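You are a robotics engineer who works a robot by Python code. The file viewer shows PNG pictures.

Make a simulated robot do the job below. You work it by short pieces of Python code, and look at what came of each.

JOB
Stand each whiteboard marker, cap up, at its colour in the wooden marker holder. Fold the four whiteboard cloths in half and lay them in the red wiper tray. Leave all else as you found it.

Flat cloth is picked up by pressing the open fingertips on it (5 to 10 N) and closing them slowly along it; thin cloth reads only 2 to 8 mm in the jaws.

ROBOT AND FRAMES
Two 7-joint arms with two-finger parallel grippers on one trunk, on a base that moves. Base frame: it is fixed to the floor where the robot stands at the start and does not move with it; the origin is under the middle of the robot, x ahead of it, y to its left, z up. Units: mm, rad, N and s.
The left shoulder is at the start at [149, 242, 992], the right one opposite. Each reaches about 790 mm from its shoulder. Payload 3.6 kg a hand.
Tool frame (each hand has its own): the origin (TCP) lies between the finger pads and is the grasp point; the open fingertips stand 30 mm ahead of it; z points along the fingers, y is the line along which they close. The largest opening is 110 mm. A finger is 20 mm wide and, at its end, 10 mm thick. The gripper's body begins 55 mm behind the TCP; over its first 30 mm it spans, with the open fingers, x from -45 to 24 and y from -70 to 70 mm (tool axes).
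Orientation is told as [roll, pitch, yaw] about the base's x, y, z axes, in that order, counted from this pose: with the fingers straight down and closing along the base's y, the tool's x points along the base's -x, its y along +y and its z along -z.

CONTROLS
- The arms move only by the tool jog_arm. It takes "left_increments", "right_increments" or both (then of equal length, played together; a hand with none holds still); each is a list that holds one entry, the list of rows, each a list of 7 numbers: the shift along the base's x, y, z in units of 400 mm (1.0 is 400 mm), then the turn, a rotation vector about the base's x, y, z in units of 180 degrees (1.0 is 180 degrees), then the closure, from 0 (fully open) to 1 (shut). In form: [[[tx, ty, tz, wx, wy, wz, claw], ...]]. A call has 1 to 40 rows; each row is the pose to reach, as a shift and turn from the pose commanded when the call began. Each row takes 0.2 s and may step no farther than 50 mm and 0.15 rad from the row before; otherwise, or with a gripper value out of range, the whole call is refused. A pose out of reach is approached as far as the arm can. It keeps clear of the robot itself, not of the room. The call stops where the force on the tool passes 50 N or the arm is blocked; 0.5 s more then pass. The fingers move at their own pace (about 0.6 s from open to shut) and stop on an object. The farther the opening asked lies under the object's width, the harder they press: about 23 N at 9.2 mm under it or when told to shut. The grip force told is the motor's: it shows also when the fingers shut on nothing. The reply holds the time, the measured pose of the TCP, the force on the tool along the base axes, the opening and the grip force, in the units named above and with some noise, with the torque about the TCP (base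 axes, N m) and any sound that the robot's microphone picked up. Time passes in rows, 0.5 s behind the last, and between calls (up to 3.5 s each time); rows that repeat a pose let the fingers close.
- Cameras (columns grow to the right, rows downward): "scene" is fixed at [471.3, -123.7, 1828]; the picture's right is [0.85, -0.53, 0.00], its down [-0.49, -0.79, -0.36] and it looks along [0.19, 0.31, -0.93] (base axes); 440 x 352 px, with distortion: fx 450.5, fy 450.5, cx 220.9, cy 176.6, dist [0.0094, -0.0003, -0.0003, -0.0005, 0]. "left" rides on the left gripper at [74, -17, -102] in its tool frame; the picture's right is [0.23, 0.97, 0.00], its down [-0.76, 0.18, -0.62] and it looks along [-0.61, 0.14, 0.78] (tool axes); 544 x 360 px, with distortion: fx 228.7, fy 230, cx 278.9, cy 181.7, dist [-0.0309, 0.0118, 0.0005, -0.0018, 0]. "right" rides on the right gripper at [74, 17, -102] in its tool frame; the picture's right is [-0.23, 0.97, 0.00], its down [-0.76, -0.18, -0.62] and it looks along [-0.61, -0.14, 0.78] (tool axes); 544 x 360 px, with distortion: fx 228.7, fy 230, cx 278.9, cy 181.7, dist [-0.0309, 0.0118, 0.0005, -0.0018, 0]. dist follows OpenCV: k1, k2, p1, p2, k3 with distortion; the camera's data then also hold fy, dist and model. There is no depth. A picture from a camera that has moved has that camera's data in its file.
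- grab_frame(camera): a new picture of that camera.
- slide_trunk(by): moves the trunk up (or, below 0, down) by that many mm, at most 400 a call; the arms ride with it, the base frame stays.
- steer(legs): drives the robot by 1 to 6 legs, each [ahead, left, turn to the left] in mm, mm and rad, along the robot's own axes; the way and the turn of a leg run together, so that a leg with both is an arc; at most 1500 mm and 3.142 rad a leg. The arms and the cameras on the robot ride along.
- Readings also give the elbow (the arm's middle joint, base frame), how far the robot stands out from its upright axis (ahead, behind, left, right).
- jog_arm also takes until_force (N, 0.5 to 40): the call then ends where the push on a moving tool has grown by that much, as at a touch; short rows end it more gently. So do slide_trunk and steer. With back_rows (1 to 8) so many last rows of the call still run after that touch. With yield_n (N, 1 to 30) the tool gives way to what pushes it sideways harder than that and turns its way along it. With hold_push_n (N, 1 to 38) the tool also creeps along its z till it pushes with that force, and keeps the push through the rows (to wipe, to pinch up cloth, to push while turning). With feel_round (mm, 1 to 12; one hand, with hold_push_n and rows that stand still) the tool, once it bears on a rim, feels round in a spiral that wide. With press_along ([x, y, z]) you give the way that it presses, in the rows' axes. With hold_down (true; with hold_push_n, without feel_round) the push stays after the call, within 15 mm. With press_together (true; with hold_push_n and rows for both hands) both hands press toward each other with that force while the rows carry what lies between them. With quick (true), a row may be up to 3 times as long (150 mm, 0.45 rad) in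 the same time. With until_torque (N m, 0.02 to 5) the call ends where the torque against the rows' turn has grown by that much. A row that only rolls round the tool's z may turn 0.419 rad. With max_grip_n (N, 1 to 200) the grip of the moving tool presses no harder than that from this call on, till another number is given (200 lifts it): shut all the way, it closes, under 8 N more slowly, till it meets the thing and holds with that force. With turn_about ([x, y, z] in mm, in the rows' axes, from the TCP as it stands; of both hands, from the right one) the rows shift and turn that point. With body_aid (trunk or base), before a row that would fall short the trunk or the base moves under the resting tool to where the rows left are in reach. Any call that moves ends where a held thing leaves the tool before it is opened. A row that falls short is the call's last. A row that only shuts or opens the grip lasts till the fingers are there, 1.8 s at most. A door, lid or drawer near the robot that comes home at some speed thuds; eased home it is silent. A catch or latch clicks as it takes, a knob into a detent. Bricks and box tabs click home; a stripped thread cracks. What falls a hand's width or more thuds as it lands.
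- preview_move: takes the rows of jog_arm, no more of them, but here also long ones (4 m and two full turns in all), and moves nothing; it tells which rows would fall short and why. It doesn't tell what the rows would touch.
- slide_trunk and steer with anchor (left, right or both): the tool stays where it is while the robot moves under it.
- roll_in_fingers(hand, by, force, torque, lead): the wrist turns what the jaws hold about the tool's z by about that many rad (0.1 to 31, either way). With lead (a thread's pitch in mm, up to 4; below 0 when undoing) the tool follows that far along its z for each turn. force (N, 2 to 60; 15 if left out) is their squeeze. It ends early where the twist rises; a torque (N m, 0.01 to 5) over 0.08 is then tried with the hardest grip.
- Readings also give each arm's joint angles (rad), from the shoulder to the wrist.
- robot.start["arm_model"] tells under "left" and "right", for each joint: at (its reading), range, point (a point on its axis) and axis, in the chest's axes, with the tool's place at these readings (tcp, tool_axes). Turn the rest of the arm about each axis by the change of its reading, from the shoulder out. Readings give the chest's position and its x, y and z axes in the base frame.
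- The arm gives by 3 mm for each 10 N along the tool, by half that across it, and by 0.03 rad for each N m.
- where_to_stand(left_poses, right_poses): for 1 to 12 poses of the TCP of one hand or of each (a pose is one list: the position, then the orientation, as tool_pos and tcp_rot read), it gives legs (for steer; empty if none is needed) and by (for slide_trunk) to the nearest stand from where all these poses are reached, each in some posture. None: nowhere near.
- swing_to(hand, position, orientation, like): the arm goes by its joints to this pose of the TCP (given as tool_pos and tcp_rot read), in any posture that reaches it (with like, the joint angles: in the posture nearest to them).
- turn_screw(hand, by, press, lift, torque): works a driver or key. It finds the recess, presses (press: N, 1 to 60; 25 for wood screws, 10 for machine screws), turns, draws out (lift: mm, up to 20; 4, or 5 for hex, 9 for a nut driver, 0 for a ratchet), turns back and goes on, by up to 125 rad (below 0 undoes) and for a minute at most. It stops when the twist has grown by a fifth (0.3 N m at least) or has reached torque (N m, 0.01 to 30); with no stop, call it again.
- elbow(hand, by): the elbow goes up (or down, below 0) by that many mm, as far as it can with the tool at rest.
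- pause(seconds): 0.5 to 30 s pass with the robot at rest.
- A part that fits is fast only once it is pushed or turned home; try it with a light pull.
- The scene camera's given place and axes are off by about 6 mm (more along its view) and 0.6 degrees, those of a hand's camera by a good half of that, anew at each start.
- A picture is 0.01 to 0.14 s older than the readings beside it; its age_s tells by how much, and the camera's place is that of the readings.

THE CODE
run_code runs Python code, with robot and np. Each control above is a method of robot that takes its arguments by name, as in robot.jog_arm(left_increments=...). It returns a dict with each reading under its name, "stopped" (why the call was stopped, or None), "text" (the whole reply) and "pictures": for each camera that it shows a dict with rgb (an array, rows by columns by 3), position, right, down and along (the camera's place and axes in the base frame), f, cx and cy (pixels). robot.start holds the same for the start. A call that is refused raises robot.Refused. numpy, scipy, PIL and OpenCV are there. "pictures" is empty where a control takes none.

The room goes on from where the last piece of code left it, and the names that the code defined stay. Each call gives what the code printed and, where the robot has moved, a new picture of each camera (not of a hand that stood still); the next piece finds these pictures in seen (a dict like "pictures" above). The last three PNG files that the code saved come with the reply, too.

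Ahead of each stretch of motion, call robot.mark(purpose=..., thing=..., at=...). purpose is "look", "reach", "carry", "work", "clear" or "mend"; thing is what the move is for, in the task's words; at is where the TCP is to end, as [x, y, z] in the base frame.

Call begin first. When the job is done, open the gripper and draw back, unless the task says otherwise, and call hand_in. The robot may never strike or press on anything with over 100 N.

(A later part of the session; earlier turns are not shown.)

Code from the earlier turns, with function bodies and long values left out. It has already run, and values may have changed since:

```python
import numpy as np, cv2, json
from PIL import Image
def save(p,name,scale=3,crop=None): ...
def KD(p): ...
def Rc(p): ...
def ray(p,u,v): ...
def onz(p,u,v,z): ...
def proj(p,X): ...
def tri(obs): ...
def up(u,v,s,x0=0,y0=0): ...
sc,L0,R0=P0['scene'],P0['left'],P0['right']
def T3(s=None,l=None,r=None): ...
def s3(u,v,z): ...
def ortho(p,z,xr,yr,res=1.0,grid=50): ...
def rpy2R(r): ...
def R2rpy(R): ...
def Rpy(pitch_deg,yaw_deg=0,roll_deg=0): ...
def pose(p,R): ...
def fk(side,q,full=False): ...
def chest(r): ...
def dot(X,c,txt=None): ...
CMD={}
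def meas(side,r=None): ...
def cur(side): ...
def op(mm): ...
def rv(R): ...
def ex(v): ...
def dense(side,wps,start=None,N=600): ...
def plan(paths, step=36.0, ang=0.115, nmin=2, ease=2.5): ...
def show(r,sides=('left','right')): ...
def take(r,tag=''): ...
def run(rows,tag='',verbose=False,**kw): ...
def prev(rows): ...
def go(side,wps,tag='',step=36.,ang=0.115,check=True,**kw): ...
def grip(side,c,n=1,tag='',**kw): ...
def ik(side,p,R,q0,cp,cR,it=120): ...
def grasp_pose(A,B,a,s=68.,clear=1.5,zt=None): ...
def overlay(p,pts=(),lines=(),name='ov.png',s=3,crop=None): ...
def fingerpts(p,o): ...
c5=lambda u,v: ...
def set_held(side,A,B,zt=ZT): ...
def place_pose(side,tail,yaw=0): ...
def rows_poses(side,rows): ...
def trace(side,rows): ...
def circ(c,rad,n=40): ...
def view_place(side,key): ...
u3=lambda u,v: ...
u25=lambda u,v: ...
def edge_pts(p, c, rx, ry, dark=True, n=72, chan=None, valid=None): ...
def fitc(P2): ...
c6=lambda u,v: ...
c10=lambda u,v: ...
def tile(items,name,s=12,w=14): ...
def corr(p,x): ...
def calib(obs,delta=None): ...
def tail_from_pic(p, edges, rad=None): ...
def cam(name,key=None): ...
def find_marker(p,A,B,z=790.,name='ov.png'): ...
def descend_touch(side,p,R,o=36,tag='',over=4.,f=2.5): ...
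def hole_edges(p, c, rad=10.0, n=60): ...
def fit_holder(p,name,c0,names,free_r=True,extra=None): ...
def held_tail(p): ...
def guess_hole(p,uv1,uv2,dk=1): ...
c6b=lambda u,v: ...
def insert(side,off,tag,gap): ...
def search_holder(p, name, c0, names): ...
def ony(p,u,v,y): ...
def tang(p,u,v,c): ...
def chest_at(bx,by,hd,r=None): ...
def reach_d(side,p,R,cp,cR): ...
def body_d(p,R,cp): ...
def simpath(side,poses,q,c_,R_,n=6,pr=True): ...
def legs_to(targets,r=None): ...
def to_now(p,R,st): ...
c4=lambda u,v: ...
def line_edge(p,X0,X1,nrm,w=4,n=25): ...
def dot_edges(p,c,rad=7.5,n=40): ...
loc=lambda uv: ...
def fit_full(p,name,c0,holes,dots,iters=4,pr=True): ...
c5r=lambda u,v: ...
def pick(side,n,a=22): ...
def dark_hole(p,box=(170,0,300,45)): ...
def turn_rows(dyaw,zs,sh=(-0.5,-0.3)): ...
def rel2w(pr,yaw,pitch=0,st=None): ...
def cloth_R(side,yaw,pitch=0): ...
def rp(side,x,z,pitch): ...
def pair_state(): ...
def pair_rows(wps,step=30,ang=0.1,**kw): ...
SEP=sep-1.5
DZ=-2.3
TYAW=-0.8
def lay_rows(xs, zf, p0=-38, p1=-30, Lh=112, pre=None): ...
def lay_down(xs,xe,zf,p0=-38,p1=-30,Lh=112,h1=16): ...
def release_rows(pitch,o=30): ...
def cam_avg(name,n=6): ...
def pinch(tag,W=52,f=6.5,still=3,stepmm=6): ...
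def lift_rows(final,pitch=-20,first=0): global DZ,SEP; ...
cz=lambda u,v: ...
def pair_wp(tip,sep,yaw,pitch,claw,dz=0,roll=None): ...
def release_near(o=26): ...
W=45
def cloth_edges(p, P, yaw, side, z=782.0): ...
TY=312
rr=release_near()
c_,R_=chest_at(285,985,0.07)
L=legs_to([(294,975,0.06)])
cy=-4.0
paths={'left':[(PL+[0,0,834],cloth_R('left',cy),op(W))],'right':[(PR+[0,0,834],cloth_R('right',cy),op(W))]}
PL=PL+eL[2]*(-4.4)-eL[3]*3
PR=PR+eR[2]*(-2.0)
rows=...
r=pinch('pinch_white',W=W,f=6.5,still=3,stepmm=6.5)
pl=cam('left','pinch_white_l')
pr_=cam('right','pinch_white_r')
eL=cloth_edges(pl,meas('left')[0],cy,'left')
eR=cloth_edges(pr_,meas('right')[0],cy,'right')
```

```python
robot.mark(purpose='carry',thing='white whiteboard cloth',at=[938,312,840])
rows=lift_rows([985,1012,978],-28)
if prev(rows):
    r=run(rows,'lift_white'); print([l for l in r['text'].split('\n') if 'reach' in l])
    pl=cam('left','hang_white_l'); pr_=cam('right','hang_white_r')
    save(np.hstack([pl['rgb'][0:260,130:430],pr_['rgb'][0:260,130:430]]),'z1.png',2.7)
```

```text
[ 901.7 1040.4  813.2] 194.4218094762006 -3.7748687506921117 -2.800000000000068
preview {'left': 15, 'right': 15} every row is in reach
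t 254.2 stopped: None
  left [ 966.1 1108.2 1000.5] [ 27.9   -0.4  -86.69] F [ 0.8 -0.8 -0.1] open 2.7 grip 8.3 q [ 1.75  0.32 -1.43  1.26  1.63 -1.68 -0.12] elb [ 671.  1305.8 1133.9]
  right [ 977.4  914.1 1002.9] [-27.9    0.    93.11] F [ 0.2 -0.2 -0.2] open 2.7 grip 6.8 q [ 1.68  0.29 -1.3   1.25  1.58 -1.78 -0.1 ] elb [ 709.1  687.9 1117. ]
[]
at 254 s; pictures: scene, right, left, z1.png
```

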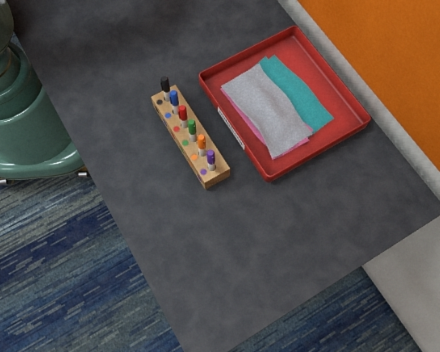

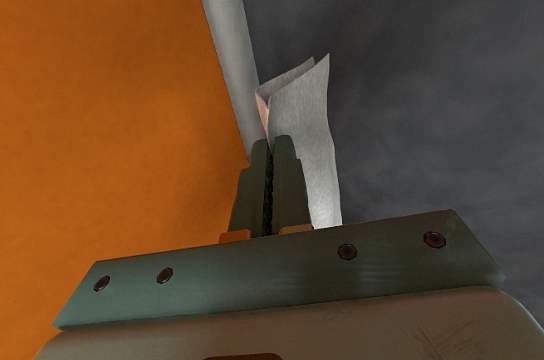

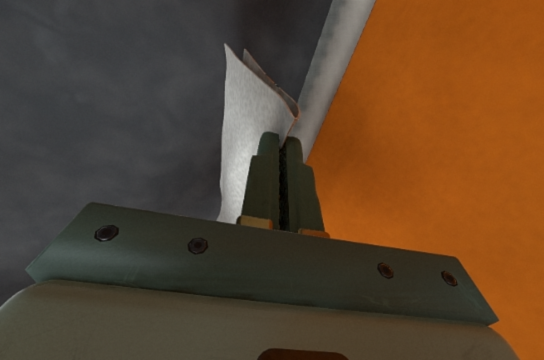

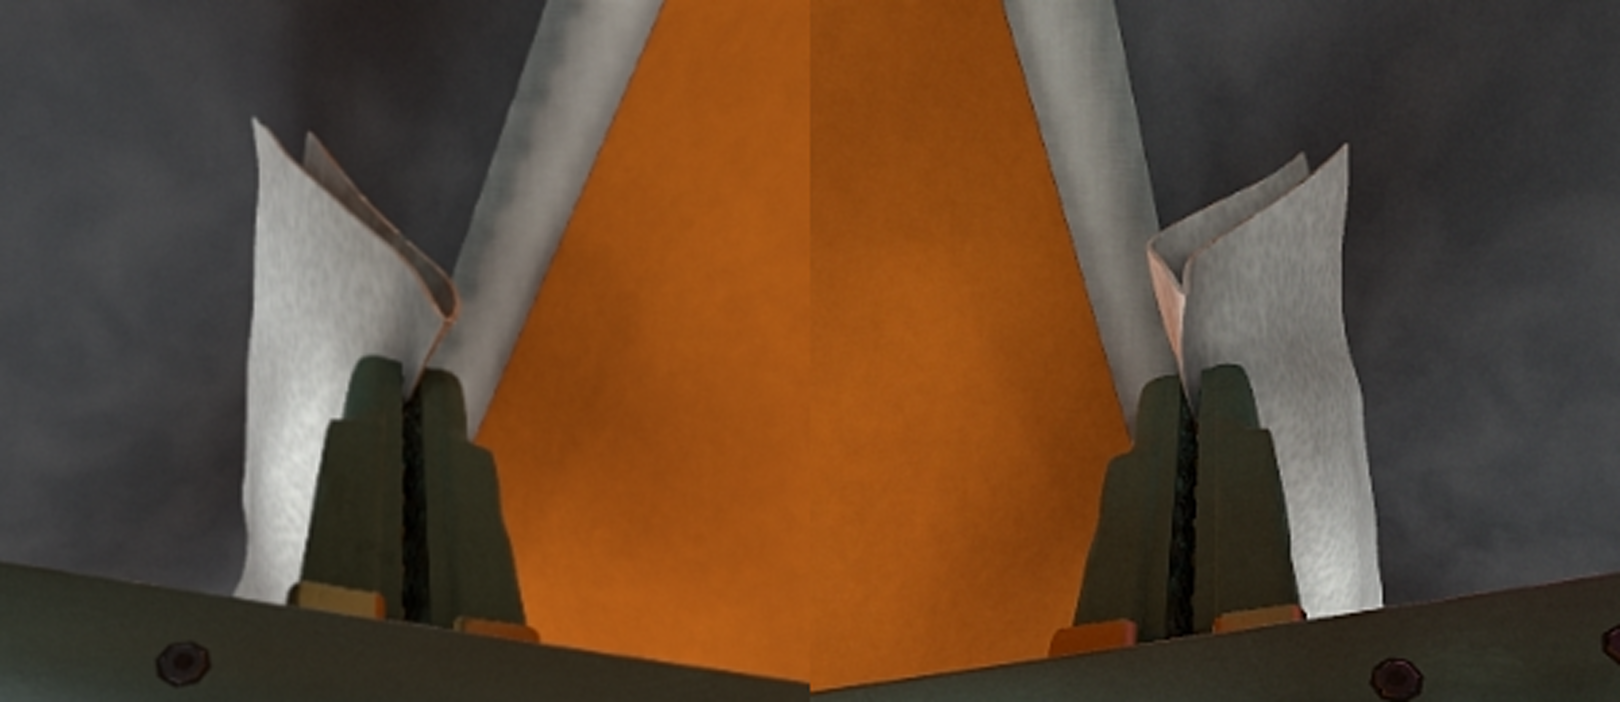

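```python
L=legs_to([(285,312,-0.02)]); print(L)
r=take(robot.steer(legs=L),'drive_tray4'); CMD.clear(); show(r); print(r['robot x, y, heading'],r['chest position'])
wps=[pair_wp([1030,TY,950],SEP,TYAW,-37,1.0,DZ),pair_wp([1056,TY,915],SEP,TYAW,-41,1.0,DZ),pair_wp([1036,TY,890],SEP,TYAW,-41,1.0,DZ),pair_wp([993,TY,851],SEP,TYAW,-37,1.0,DZ),pair_wp([950,TY,812],SEP,TYAW,-32,1.0,DZ)]
rows=pair_rows(wps,14,0.08)
if not r['stopped'] and min(r['left_opening'],r['right_opening'])>1.5 and prev(rows):
    r=run(rows,'lay_white'); print([l for l in r['text'].split('\n') if 'reach' in l])
    pl=cam('left','laid_white_l'); pr_=cam('right','laid_white_r')
    save(np.hstack([pl['rgb'][0:260,170:470],pr_['rgb'][0:260,80:380]]),'z1.png',2.7)
    Image.fromarray(np.hstack([ortho(pl,792,(860,1110),(300,480),0.35,20),ortho(pr_,792,(860,1110),(140,320),0.35,20)])).save('o1.png')
```

```text
[[-24.194727809907803, -658.8279904071532, -0.077]]
t 259.6 stopped: None
  left [965.3 417.6 999.9] [ 27.9  -0.4 -90.7] F [ 1.2 -0.6  0.1] open 2.7 grip 8.2 q [ 1.75  0.32 -1.43  1.26  1.63 -1.68 -0.12] elb [ 685.1  635.  1133.9]
  right [ 963.   223.4 1002.5] [-27.9   -0.06  88.98] F [ 0.5 -0.2  0. ] open 2.7 grip 6.7 q [ 1.68  0.29 -1.3   1.25  1.58 -1.79 -0.1 ] elb [ 679.9   17.2 1116.9]
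[286.6, 326.5, -0.008] [358.1, 325.4, 1139.4]
preview {'left': 20, 'right': 20} every row is in reach
t 264.1 stopped: None
  left [934.9 408.1 836.5] [ 32.14   0.11 -90.58] F [ 1.1 -0.7  0. ] open 2.7 grip 7.4 q [ 1.46  0.35 -1.55  1.38  1.18 -1.4   0.01] elb [ 669.1  643.2 1044.9]
  right [932.6 215.3 838.9] [-32.03   0.    89.09] F [ 0.4 -0.4 -0.1] open 2.7 grip 5.9 q [ 1.37  0.38 -1.41  1.41  1.14 -1.47 -0.04] elb [ 652.    -9.1 1026. ]
[]
at 264 s; pictures: scene, right, left, z1.png, o1.png
```

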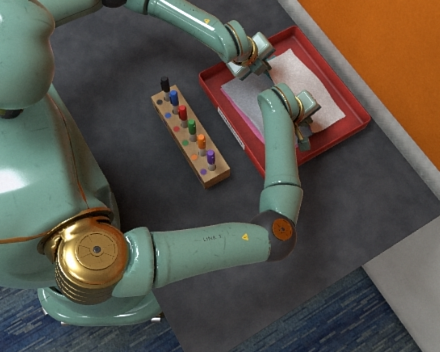

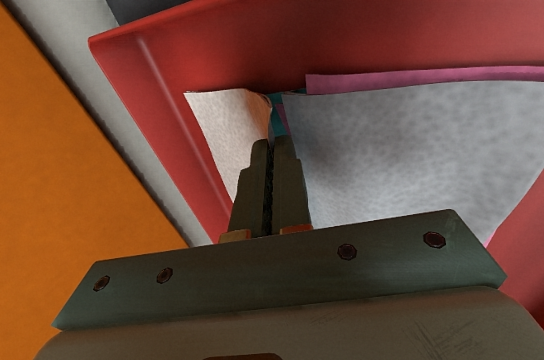

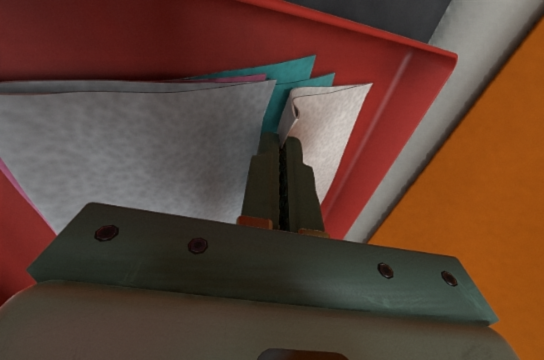

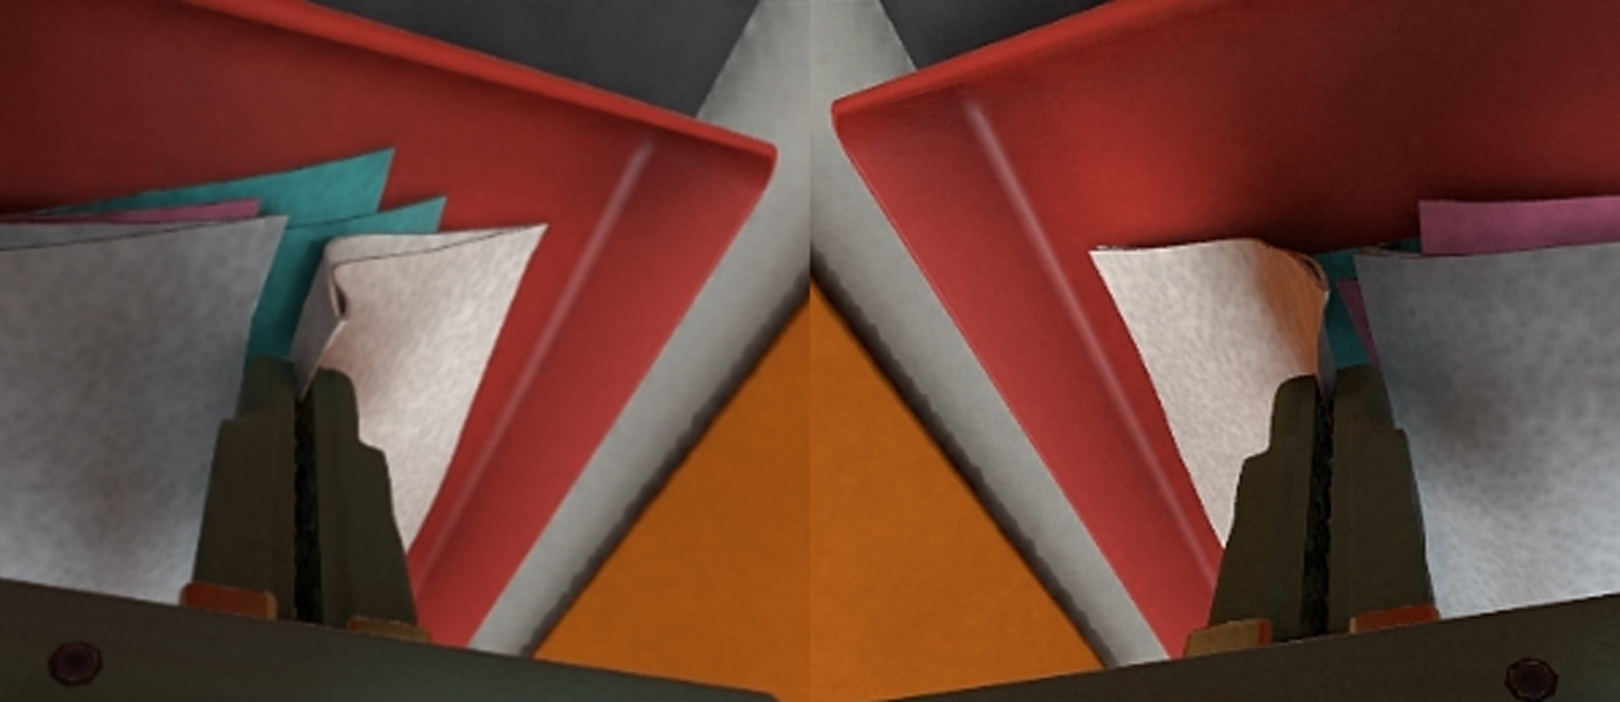

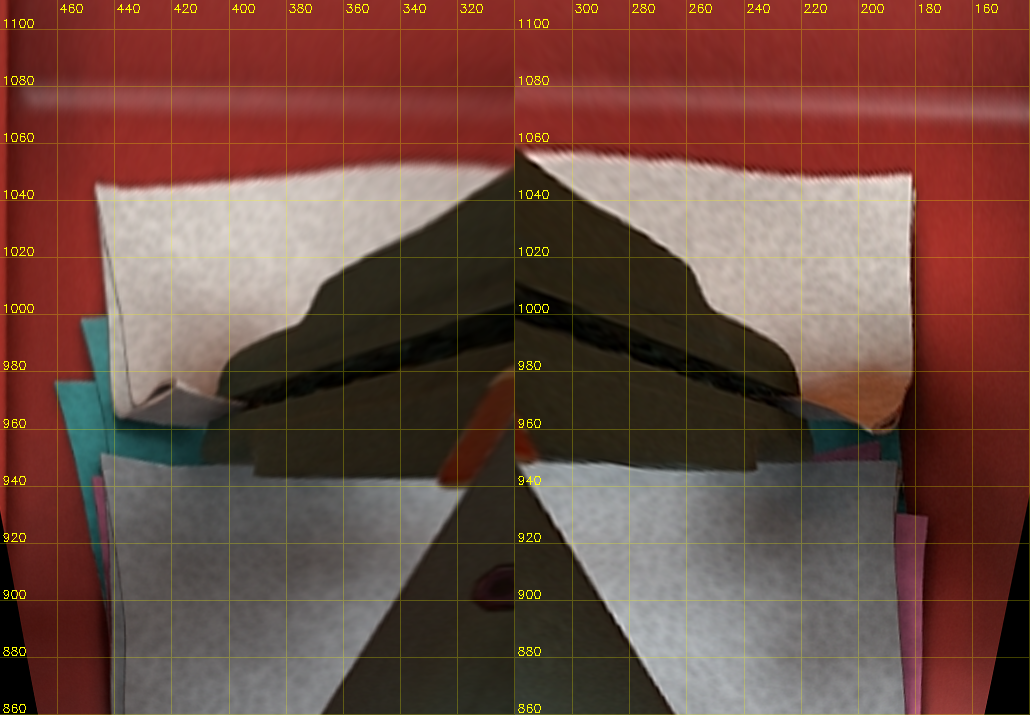

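```python
robot.mark(purpose='clear',thing='white whiteboard cloth',at=[890,312,970])
rr=[[dx/400,0,dz/400,0,0,0,op(w)] for w,dx,dz in [(13,0,1),(25,-1,4),(26,-4,10),(26,-10,22),(30,-19,42),(42,-29,70),(58,-37,100),(72,-42,122),(80,-44,132)]]
rows={'left':rr,'right':rr}
if prev(rows):
    r=run(rows,'rel_white')
    pl=cam('left','rel_white_l'); pr_=cam('right','rel_white_r'); ps=cam('scene')
    Image.fromarray(np.hstack([ortho(pl,797,(780,1100),(240,480),0.35,20),ortho(pr_,797,(780,1100),(140,380),0.35,20)])).save('o1.png')
    save(np.hstack([pl['rgb'][0:260,130:430],pr_['rgb'][0:260,120:420]]),'z1.png',2.7)
```

```text
preview {'left': 9, 'right': 9} every row is in reach
t 266.5 stopped: None
  left [891.8 408.8 968.3] [ 32.2    0.   -90.81] F [ 0.8 -0.8 -0.3] open 79.8 grip 0.1 q [ 1.69  0.46 -1.5   1.71  1.51 -1.73  0.23] elb [ 673.2  675.1 1117.1]
  right [888.3 215.8 971.3] [-31.97   0.29  89.38] F [ 0.5 -0.2  0. ] open 79.8 grip 0.1 q [ 1.59  0.48 -1.36  1.73  1.5  -1.85  0.2 ] elb [ 659.   -39.1 1092.1]
at 267 s; pictures: scene, right, left, o1.png, z1.png
```

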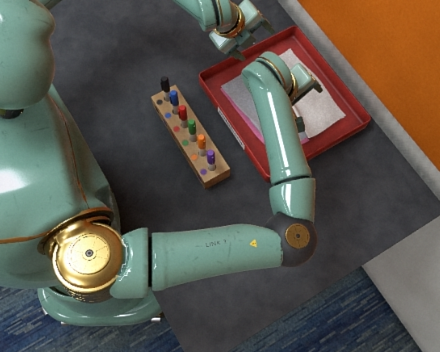

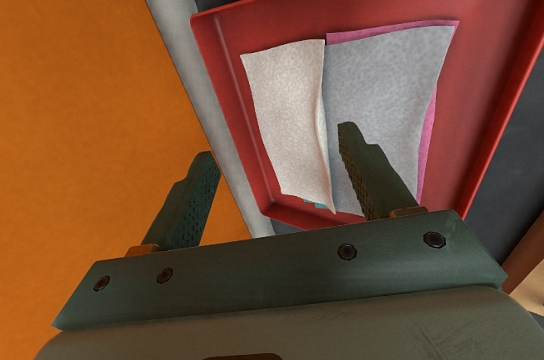

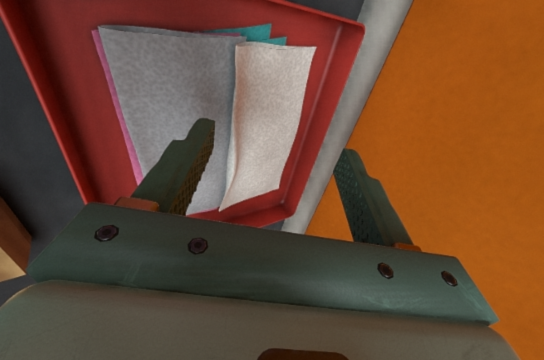

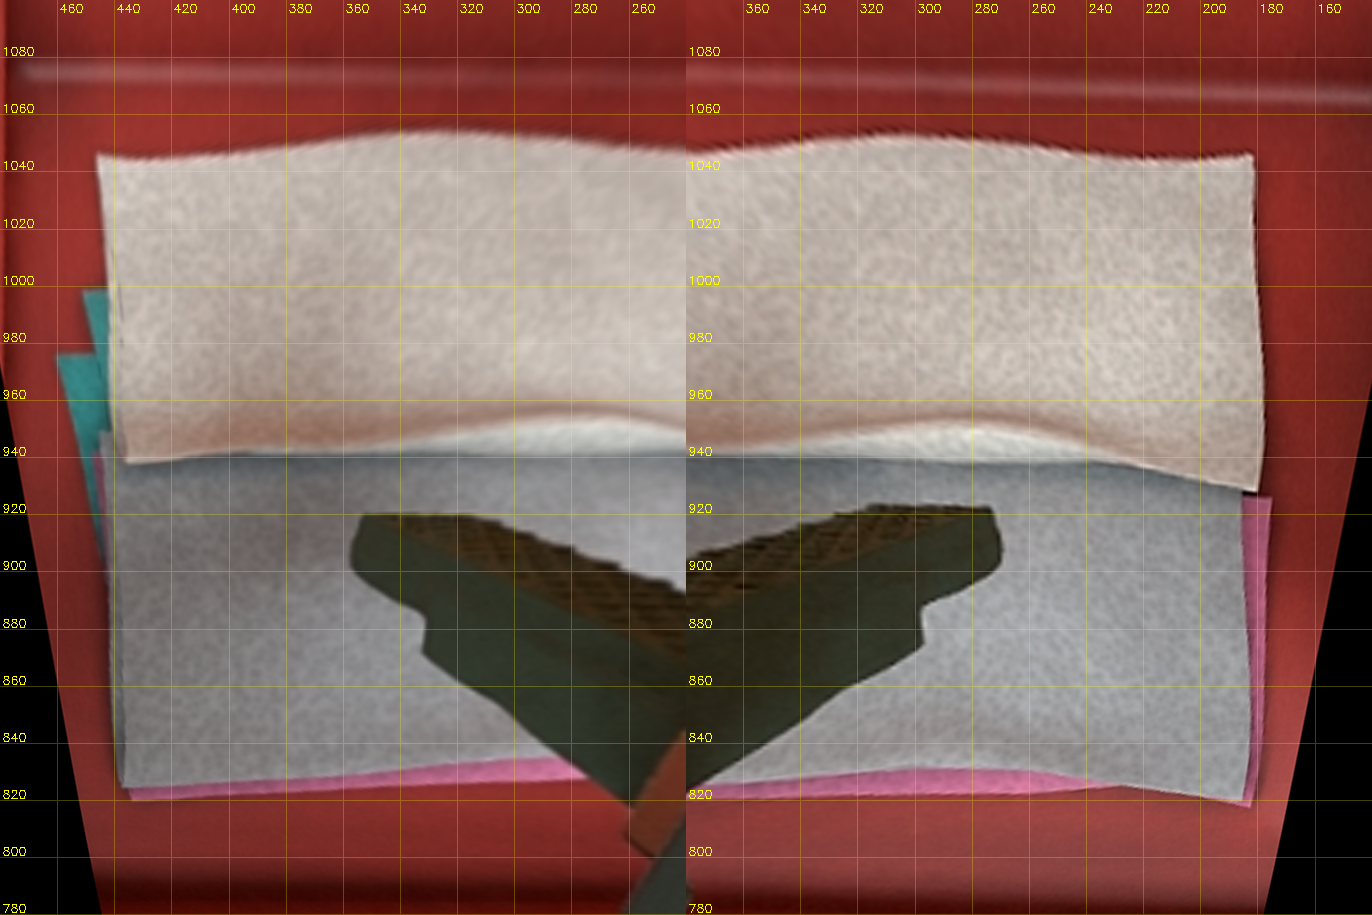

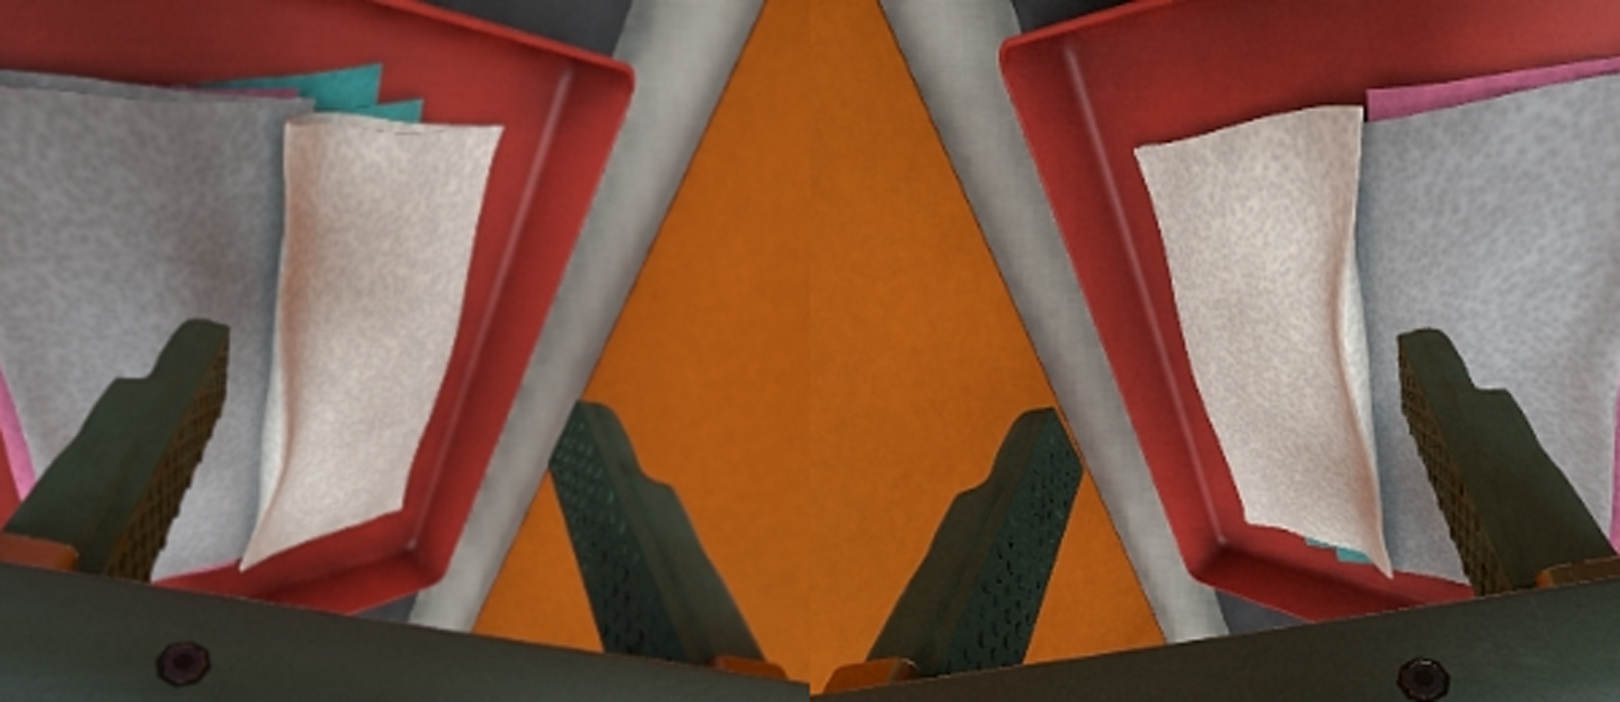

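```python
print('white fold, left end',tri([(pl,*up(286,122,2.7,130,0)),(pr_,*up(1391-810,577,2.7,120,0))]))
print('white fold, right end',tri([(pl,*up(241,570,2.7,130,0)),(pr_,*up(1361-810,107,2.7,120,0))]))
robot.mark(purpose='clear',thing='whiteboard cloths and markers',at=[770,20,1040])
paths={'left':[(np.array([850,470,1020.]),cloth_R('left',0,-22),0.0),(np.array([770,600,1040.]),cloth_R('left',0,-5),0.0)],
       'right':[(np.array([850,150,1020.]),cloth_R('right',0,-22),0.0),(np.array([770,20,1040.]),cloth_R('right',0,-5),0.0)]}
rows=plan(paths,30,0.1)
if prev(rows):
    r=run(rows,'final_clear')
ps=cam_avg('scene',5)
save(ps,'scene.png',6,(130,10,390,205))
Image.fromarray(np.hstack([ortho(sc,825,(600,1120),(100,520),0.6),ortho(ps,825,(600,1120),(100,520),0.6)])).save('o2.png')
```

```text
white fold, left end (array([937.57, 436.85, 800.6 ]), array([0.68, 0.68]))
white fold, right end (array([934.71, 181.69, 790.34]), array([2.8, 2.8]))
preview {'left': 11, 'right': 11} every row is in reach
t 269.2 stopped: None
  left [ 769.7  600.5 1040.2] [  5.1   -0.11 -90.07] F [ 1.3 -0.9 -0.1] open 109.4 grip 0.1 q [ 1.96  1.02 -1.5   1.95  2.39 -2.09  0.09] elb [ 566.1  815.2 1173.9]
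  right [ 769.3   19.9 1040.5] [-5.21 -0.23 90.07] F [-0.1  0.   0.2] open 108.7 grip 0.0 q [ 1.84  1.05 -1.36  1.91  2.4  -2.19  0.05] elb [ 549.7 -175.  1155.9]
at 269 s; pictures: scene, right, left, scene.png, o2.png
```

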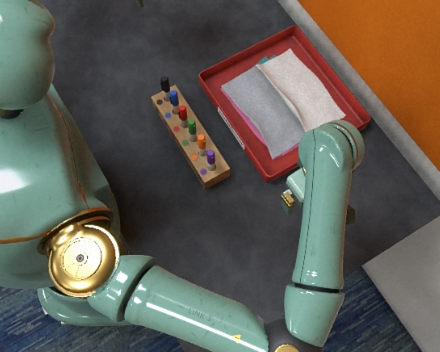

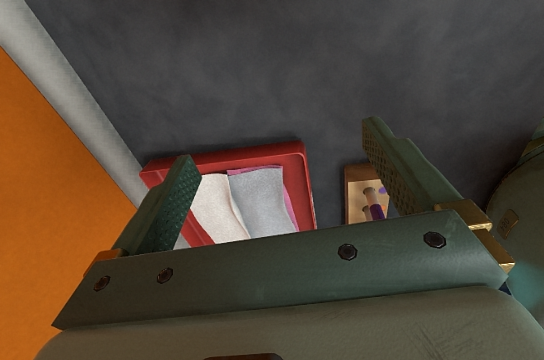

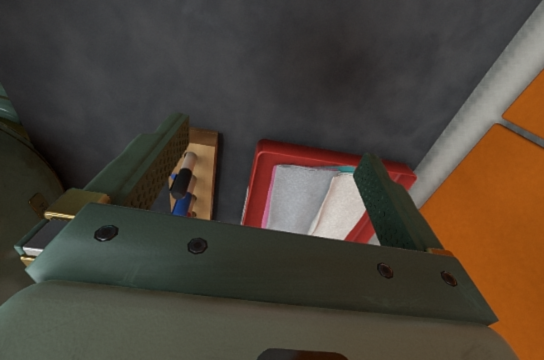

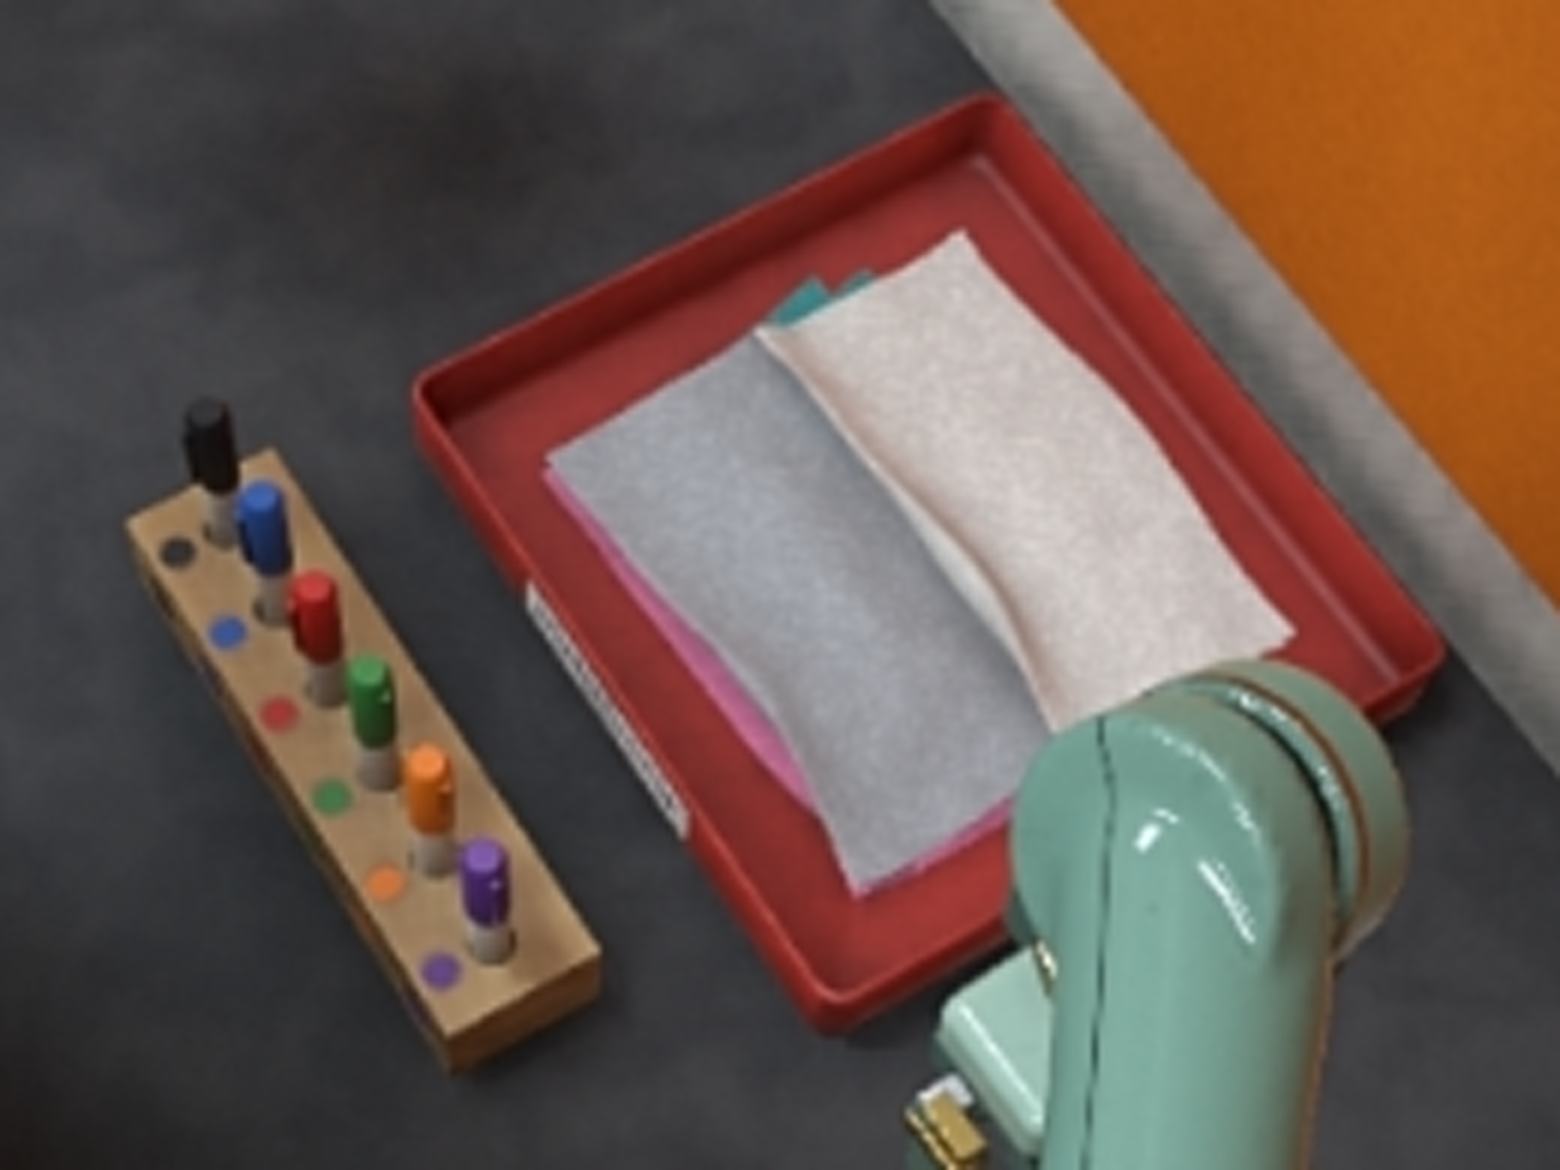

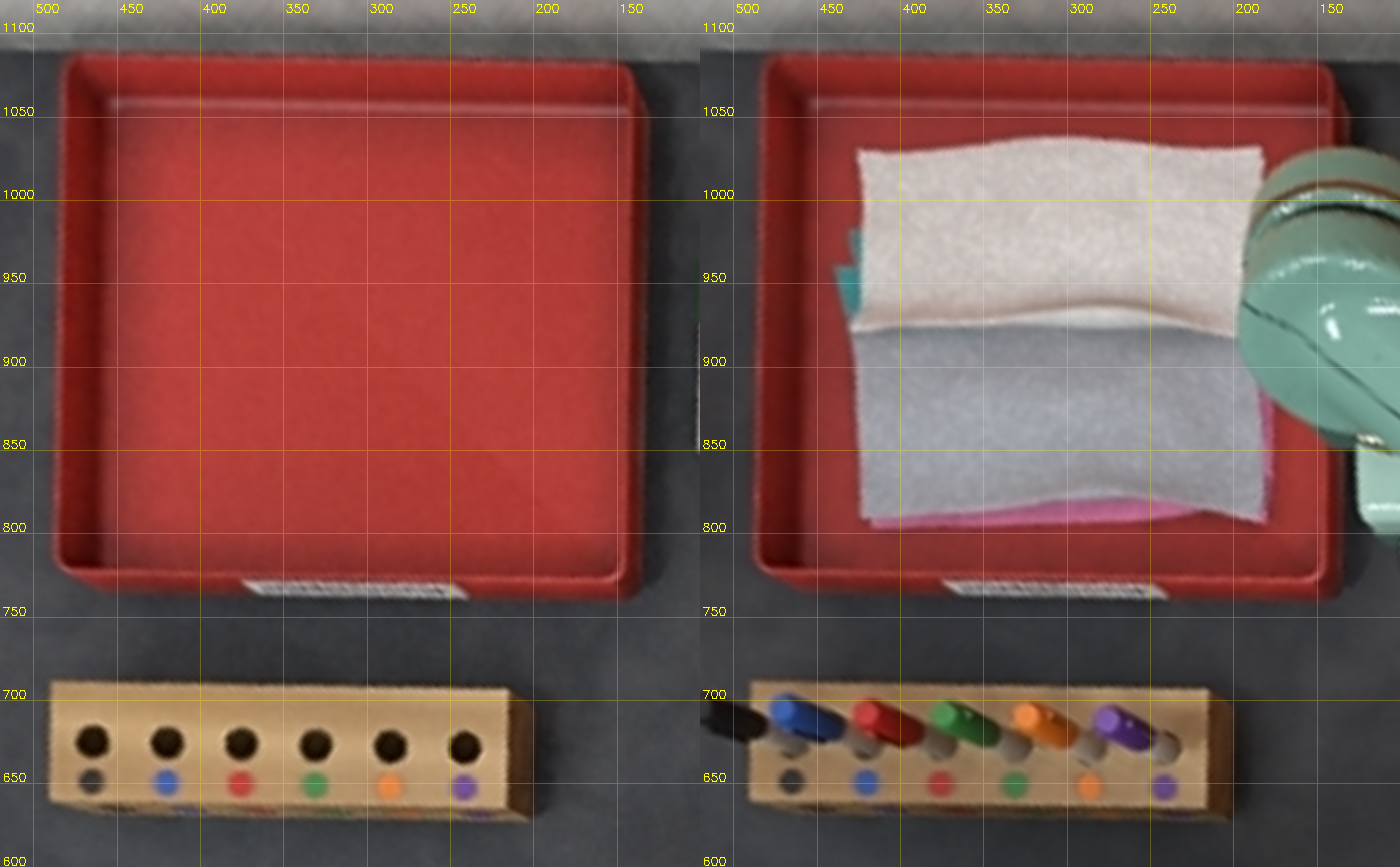

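Request:
hand_in()

```text
Handed in.
```

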